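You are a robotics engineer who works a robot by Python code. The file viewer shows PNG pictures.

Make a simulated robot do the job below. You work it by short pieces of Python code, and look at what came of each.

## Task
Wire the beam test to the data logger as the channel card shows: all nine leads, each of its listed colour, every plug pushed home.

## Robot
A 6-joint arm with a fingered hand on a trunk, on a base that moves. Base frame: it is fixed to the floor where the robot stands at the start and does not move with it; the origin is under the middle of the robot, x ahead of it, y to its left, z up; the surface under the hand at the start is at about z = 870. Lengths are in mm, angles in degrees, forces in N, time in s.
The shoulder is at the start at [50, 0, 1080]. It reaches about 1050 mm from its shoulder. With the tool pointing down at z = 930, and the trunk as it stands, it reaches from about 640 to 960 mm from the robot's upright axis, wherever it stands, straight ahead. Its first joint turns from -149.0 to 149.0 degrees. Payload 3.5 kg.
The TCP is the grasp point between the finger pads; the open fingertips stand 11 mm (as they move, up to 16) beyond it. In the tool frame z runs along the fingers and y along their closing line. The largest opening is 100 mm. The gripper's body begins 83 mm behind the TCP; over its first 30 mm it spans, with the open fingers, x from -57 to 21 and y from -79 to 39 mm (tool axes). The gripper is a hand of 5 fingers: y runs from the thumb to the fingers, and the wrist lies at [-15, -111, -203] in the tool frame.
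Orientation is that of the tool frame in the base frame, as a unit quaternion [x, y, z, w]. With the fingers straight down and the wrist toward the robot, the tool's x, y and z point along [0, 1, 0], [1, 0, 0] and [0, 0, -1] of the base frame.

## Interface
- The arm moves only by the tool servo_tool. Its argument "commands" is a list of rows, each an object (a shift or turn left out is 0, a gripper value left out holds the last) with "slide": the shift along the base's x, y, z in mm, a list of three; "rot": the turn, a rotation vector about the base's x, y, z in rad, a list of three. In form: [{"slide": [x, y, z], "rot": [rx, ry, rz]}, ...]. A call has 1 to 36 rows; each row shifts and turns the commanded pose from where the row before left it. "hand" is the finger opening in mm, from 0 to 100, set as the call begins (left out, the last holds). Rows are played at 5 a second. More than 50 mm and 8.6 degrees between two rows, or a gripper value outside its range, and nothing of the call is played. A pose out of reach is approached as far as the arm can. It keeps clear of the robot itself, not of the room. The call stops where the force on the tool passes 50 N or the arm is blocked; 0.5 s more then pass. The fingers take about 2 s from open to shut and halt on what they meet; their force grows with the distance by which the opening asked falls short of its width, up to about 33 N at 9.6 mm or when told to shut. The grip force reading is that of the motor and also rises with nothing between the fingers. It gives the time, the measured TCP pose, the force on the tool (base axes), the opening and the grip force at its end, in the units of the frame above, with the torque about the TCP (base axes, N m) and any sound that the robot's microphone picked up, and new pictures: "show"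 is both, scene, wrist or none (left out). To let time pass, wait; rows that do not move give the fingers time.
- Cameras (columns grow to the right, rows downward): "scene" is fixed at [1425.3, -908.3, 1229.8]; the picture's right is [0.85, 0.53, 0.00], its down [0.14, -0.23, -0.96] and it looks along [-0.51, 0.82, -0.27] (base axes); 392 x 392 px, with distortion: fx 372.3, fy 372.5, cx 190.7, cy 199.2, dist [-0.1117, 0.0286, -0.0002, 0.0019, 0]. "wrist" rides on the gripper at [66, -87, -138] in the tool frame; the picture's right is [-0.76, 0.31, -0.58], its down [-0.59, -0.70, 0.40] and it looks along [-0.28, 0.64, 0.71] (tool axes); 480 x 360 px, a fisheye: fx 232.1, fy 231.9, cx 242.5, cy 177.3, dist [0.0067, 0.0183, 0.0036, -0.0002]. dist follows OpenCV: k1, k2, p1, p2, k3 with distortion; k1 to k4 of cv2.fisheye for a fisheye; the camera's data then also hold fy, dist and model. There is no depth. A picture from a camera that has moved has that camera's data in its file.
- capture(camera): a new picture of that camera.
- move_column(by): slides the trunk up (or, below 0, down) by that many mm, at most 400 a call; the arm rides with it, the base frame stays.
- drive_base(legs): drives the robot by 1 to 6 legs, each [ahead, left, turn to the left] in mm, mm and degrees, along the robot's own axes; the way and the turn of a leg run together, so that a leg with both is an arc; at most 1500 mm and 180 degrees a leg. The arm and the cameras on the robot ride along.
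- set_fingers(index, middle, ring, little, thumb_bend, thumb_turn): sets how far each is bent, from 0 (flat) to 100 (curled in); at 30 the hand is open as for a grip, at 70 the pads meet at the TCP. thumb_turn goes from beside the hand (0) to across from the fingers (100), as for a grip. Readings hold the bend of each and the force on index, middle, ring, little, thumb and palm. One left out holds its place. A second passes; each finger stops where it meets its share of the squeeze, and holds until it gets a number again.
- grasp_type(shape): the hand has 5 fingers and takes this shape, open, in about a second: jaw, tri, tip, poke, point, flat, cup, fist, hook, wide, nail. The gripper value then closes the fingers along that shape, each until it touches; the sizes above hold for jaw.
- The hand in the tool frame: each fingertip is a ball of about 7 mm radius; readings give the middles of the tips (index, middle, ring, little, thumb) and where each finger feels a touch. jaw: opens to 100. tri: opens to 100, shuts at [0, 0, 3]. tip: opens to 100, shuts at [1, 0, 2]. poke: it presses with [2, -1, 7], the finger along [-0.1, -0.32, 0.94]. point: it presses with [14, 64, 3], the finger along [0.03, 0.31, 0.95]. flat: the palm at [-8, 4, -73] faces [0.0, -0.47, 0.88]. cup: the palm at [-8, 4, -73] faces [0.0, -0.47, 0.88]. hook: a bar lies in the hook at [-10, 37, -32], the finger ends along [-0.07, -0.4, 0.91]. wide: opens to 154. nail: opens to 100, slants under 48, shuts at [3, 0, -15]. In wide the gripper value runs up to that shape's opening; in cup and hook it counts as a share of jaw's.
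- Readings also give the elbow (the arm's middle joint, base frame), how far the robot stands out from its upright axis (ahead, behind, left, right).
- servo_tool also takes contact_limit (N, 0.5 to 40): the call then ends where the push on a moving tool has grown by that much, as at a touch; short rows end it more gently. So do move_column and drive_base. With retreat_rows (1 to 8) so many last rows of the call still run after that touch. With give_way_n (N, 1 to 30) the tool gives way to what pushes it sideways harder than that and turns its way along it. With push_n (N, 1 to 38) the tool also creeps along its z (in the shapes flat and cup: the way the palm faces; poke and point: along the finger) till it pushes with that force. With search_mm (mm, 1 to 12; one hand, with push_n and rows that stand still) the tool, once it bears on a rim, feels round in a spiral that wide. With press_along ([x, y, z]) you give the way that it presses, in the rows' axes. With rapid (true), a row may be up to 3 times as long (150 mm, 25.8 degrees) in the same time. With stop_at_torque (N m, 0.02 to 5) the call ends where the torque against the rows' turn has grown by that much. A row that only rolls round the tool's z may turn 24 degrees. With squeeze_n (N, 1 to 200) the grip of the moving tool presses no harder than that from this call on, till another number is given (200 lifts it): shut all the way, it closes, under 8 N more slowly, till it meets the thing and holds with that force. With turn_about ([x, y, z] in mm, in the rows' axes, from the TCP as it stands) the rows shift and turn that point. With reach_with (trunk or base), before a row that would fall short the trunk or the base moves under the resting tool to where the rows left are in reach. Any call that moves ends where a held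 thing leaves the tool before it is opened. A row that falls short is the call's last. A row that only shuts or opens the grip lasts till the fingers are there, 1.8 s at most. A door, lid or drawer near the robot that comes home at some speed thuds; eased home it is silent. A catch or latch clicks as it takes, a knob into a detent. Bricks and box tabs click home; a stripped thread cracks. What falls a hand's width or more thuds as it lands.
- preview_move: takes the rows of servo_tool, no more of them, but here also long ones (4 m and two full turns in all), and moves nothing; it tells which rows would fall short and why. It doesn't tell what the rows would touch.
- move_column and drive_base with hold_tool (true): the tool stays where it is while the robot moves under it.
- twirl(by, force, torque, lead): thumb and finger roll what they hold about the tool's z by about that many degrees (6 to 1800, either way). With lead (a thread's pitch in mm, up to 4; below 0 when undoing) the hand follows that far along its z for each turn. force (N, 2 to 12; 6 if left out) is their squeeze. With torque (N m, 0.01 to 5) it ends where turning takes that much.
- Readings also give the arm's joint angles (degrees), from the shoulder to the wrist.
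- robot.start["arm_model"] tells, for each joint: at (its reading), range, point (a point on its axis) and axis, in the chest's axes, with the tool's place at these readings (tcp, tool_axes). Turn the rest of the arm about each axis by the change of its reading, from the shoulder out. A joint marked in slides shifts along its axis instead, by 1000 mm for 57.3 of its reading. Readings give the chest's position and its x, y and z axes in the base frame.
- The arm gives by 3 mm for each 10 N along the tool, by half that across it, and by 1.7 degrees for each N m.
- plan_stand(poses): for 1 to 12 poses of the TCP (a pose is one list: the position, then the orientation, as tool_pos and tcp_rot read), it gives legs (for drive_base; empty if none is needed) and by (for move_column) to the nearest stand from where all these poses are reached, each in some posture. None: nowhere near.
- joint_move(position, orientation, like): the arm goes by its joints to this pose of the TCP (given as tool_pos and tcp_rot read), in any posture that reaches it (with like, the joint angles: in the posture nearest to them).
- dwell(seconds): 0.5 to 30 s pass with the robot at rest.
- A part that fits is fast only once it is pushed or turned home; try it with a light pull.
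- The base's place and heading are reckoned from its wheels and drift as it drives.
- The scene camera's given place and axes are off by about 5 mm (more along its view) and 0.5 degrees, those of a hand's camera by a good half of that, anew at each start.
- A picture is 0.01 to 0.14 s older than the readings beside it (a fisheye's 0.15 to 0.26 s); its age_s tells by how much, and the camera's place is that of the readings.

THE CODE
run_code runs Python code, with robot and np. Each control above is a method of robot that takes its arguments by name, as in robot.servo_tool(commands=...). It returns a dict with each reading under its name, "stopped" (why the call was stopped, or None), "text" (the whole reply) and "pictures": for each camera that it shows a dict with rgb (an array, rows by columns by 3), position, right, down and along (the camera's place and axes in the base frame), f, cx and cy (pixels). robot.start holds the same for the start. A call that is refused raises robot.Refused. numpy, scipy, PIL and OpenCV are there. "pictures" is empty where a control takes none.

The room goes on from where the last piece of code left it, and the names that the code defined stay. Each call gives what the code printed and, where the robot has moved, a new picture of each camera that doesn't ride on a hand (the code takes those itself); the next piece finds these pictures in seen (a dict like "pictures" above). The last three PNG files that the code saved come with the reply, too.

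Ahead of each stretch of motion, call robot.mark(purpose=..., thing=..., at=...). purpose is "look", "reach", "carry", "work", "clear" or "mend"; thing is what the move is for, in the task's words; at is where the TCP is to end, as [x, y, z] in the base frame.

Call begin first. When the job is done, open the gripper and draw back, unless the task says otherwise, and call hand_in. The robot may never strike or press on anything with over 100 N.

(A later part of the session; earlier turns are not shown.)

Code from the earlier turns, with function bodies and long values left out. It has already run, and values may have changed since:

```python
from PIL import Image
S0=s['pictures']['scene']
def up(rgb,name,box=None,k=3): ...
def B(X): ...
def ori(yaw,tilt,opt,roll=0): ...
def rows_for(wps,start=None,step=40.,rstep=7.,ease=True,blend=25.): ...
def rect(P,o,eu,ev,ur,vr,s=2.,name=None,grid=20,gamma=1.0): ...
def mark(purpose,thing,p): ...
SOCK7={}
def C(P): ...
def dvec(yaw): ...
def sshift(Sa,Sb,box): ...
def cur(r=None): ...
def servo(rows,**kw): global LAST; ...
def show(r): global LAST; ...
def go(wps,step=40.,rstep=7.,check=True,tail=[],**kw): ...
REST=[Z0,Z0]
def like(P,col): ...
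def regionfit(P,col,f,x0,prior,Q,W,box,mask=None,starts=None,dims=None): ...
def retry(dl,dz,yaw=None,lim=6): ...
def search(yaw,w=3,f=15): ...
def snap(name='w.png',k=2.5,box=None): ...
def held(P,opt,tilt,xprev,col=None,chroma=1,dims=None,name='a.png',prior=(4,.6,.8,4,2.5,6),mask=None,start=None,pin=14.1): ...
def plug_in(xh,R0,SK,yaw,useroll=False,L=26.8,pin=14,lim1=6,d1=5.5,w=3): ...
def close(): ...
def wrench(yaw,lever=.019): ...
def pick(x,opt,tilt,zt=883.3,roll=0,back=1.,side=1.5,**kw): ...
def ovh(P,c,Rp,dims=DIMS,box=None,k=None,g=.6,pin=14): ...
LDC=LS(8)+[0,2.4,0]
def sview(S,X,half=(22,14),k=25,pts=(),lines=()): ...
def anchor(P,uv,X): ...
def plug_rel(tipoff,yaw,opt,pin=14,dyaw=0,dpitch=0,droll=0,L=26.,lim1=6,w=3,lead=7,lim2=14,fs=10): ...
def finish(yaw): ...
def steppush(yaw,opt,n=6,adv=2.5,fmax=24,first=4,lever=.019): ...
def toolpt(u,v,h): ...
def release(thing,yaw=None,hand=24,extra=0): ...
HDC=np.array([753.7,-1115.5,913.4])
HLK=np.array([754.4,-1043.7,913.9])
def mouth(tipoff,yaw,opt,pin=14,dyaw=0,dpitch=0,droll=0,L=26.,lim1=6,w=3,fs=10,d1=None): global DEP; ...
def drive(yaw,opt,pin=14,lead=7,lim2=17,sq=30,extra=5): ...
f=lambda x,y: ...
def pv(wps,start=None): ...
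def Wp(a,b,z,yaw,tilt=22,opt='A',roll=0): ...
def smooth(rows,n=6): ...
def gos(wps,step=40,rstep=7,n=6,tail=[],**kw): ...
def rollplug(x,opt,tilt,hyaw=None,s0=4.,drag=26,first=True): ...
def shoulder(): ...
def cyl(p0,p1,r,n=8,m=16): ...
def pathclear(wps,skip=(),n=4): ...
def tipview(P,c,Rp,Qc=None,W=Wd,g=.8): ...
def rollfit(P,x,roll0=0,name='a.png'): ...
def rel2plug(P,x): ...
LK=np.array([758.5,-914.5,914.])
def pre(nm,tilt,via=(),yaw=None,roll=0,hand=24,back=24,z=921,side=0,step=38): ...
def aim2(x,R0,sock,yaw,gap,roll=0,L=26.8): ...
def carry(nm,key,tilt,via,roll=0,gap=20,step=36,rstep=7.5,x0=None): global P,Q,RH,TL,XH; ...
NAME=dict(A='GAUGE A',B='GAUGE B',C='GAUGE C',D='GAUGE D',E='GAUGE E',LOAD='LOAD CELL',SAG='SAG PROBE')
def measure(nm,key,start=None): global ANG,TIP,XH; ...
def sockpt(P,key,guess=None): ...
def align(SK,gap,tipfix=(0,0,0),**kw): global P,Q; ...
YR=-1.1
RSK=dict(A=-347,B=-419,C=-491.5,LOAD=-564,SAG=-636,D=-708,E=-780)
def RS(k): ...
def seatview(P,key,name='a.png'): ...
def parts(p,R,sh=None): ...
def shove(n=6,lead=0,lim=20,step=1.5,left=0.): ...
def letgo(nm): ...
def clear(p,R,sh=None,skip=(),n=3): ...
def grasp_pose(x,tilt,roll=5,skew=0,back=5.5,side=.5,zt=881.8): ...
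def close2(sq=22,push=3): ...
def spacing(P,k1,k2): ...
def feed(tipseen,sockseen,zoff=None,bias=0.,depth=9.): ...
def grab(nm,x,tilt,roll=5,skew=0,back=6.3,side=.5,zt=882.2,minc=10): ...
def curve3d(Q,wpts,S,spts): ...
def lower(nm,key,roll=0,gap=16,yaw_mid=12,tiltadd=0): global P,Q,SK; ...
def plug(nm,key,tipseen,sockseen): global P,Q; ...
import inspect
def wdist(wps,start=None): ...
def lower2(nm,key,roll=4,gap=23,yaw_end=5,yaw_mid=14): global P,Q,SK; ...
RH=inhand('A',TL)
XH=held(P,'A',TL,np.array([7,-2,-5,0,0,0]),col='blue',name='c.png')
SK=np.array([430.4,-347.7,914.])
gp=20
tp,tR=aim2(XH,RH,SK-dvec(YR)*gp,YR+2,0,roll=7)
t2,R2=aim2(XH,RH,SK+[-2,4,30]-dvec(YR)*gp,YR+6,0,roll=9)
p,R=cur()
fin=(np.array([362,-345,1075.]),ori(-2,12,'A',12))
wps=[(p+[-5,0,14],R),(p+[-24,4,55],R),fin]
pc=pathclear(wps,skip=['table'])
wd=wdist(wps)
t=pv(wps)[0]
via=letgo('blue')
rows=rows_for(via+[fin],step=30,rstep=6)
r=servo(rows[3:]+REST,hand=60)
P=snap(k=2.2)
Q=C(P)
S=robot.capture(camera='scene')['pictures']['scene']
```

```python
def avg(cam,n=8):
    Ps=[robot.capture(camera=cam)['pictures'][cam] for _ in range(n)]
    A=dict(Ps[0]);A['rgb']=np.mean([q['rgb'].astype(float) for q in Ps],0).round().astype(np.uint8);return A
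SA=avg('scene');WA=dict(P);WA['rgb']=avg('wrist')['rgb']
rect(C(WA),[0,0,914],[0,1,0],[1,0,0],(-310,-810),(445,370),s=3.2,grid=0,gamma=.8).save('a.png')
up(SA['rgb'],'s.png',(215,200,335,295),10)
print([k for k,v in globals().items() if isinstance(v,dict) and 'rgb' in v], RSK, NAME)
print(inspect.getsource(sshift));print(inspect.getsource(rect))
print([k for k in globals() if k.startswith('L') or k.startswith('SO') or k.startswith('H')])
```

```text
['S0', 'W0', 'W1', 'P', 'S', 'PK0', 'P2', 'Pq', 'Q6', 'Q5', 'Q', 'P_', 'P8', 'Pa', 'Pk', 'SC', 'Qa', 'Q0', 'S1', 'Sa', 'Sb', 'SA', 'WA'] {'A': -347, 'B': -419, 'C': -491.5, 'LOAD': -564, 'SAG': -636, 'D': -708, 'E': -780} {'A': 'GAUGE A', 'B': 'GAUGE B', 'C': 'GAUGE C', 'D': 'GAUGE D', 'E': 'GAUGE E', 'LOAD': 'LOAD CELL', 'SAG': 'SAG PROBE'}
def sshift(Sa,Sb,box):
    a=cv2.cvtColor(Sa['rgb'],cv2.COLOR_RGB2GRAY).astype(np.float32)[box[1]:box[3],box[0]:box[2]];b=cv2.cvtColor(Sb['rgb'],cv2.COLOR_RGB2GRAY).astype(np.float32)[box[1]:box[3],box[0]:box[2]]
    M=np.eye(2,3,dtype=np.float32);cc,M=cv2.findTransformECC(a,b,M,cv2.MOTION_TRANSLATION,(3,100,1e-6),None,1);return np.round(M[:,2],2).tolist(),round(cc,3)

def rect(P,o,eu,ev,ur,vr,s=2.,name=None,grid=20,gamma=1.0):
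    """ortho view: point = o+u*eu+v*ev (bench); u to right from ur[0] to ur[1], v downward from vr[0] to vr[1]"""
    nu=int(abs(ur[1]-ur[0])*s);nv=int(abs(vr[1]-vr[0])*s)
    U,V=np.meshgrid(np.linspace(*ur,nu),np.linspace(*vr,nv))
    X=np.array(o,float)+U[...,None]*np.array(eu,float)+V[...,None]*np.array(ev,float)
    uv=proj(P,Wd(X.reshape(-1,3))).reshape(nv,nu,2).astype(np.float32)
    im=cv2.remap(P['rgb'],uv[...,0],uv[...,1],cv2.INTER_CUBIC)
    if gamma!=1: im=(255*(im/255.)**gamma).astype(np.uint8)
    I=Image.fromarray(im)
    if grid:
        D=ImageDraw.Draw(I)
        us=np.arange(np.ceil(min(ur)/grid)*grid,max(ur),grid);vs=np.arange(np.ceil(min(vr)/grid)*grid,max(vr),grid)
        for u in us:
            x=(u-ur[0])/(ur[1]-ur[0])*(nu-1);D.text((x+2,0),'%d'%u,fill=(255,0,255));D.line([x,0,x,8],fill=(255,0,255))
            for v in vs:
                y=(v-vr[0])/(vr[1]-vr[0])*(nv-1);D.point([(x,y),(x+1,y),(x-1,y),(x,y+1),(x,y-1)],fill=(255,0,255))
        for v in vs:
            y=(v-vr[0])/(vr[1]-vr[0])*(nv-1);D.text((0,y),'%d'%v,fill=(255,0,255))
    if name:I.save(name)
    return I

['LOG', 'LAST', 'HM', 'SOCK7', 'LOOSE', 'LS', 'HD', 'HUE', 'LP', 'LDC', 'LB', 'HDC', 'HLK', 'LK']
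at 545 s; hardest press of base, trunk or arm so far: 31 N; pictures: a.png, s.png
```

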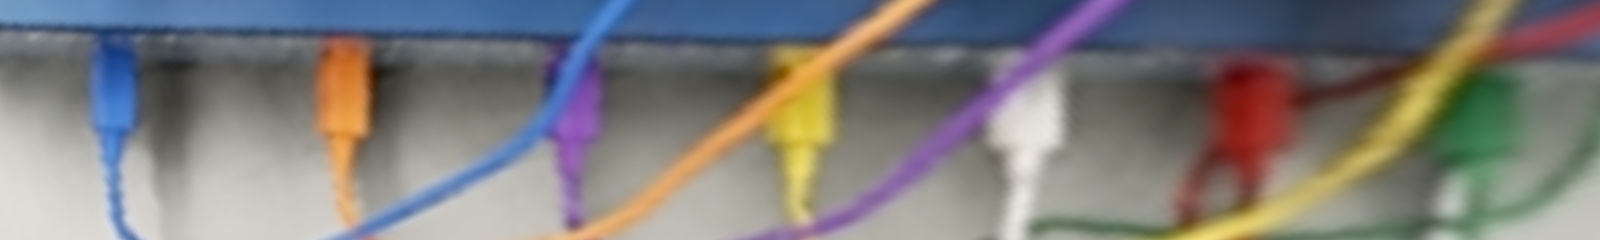

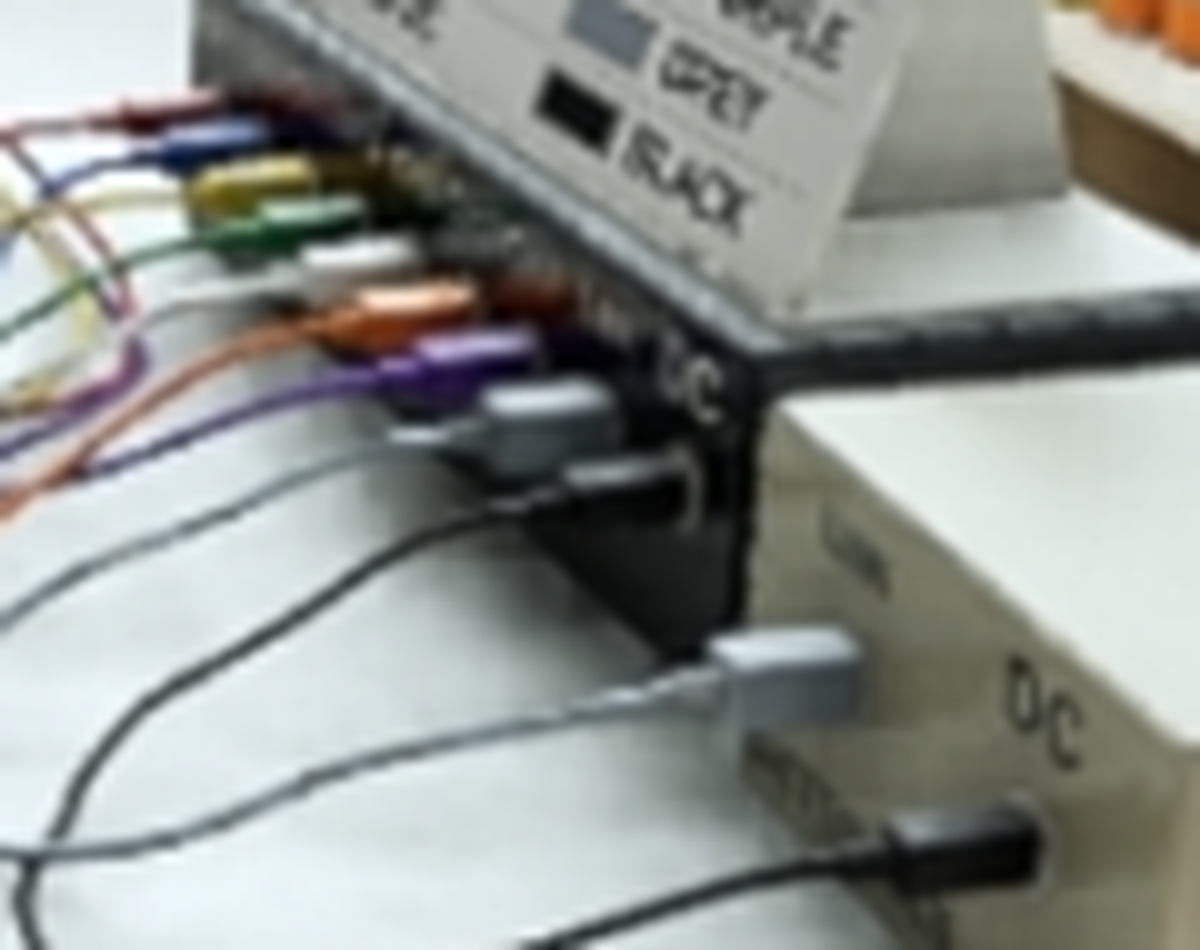

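```python
print(SOCK7,LDC,HDC,HLK,LK)
for nm_ in ['SC','S1','Sa','Sb']:
    T=globals()[nm_]
    if T['rgb'].shape==SA['rgb'].shape:
        out=[]
        for bx in [(226,207,247,227),(243,222,271,240),(261,236,287,254),(283,260,322,291)]:
            try: out.append(sshift(T,SA,bx))
            except Exception as e: out.append('x')
        print(nm_,out)
for k_,bx in dict(rig=(126,215,186,256),beam=(136,168,166,215),frame=(122,144,168,156),card=(260,125,335,200),hub=(300,234,390,262),logger=(262,218,330,238)).items():
    try: print(k_,sshift(S0,SA,bx))
    except Exception as e: print(k_,'x')
ims=[globals()[n_]['rgb'][200:295,215:335] for n_ in ['SC','S1','Sa','Sb'] if globals()[n_]['rgb'].shape==SA['rgb'].shape]+[SA['rgb'][200:295,215:335]]
ims=[np.array(Image.fromarray(i).resize((480,380),Image.BICUBIC)) for i in ims]
while len(ims)%3: ims.append(np.zeros_like(ims[0]))
Image.fromarray(np.vstack([np.hstack(ims[i:i+3]) for i in range(0,len(ims),3)])).save('a.png')
rect(SA,[0,0,914],[0,1,0],[1,0,0],(-650,-1140),(790,690),s=3.,grid=10,gamma=.7).save('c.png')
```

```text
{0: array([214.4,  88.9]), 1: array([213.9, 113.7]), 2: array([213.4, 140.4]), 3: array([213.2, 168.5]), 5: array([213.9, 226.6]), 6: array([214.6, 254.7]), 7: array([215.7, 285. ]), 8: array([216.9, 312.6])} [ 762.3 -955.5  914.2] [  753.7 -1115.5   913.4] [  754.4 -1043.7   913.9] [ 758.5 -914.5  914. ]
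SC ['x', 'x', ([-8.949999809265137, -0.1899999976158142], 0.221), ([-6.360000133514404, -6.269999980926514], 0.312)]
S1 [([-0.009999999776482582, 0.05000000074505806], 0.965), ([-0.14000000059604645, -0.05000000074505806], 0.921), ([-0.3100000023841858, -0.1899999976158142], 0.499), ([-0.33000001311302185, -0.019999999552965164], 0.76)]
Sa [([-0.009999999776482582, 0.05000000074505806], 0.964), ([-0.1599999964237213, -0.029999999329447746], 0.923), ([-0.3499999940395355, -0.15000000596046448], 0.493), ([-0.36000001430511475, -0.009999999776482582], 0.76)]
Sb [([-0.009999999776482582, 0.05000000074505806], 0.964), ([-0.1599999964237213, -0.03999999910593033], 0.921), ([-0.3400000035762787, -0.1899999976158142], 0.501), ([-0.36000001430511475, -0.019999999552965164], 0.759)]
rig ([-0.0, -0.46000000834465027], 0.918)
beam ([-0.11999999731779099, 0.12999999523162842], 0.958)
frame ([0.029999999329447746, -0.0], 0.996)
card ([0.5400000214576721, 0.019999999552965164], 0.969)
hub ([0.0, -0.0], 1.0)
logger ([0.4399999976158142, 0.09000000357627869], 0.942)
at 545 s; hardest press of base, trunk or arm so far: 31 N; pictures: a.png, c.png
```

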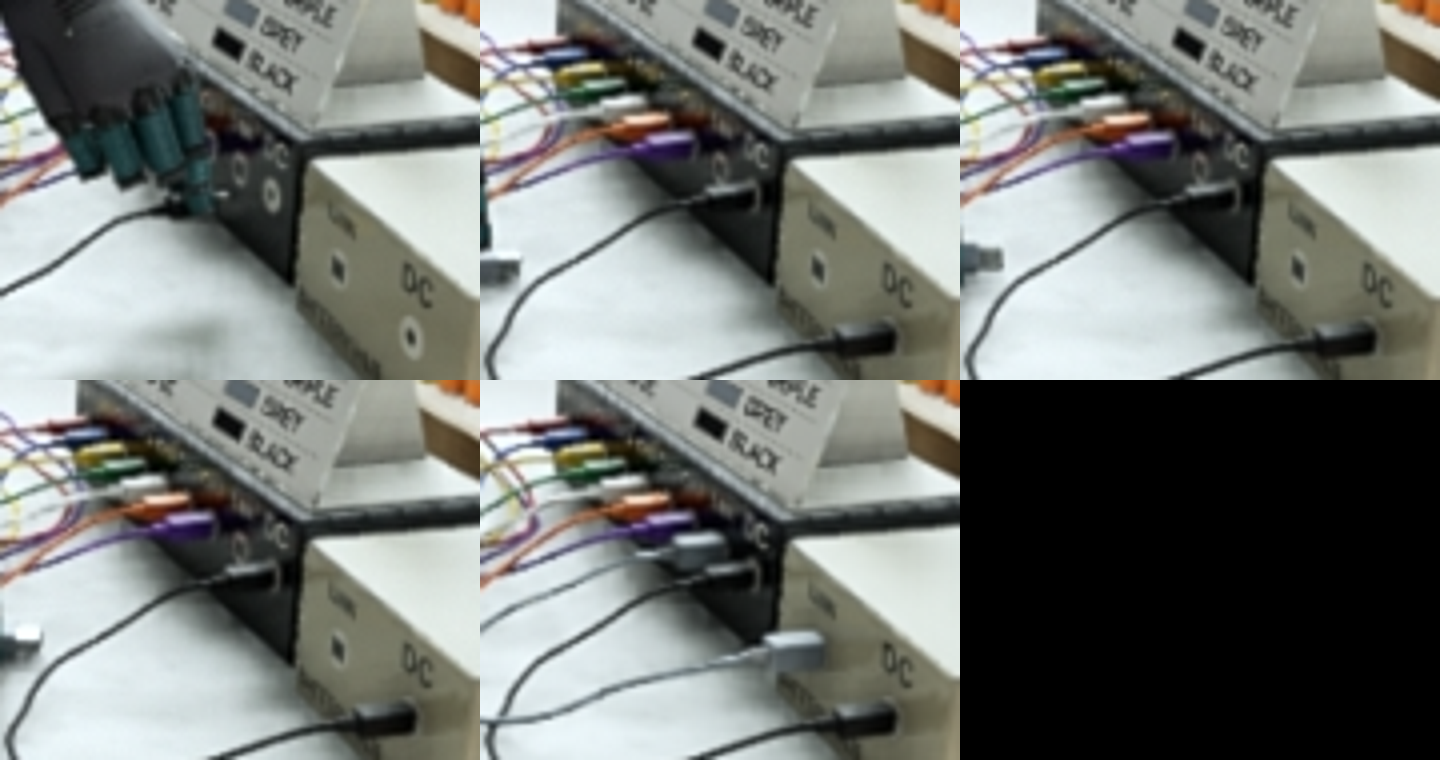

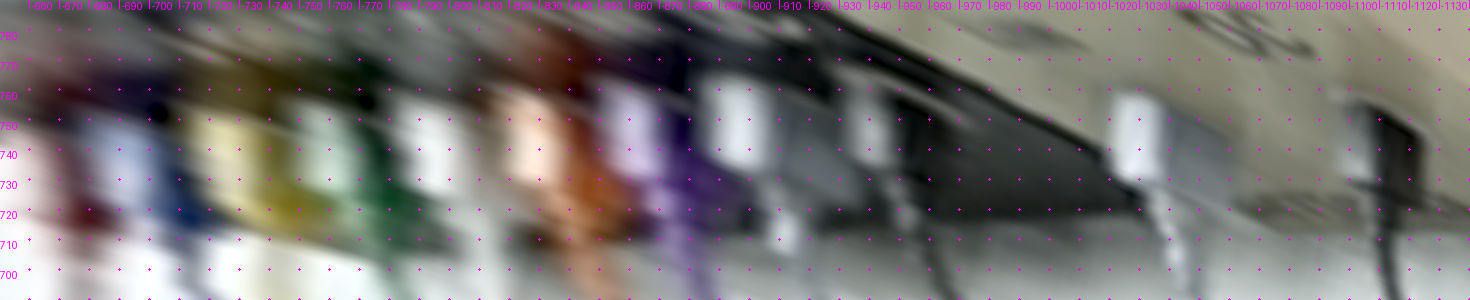

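Request:
hand_in()

```text
Handed in.
```

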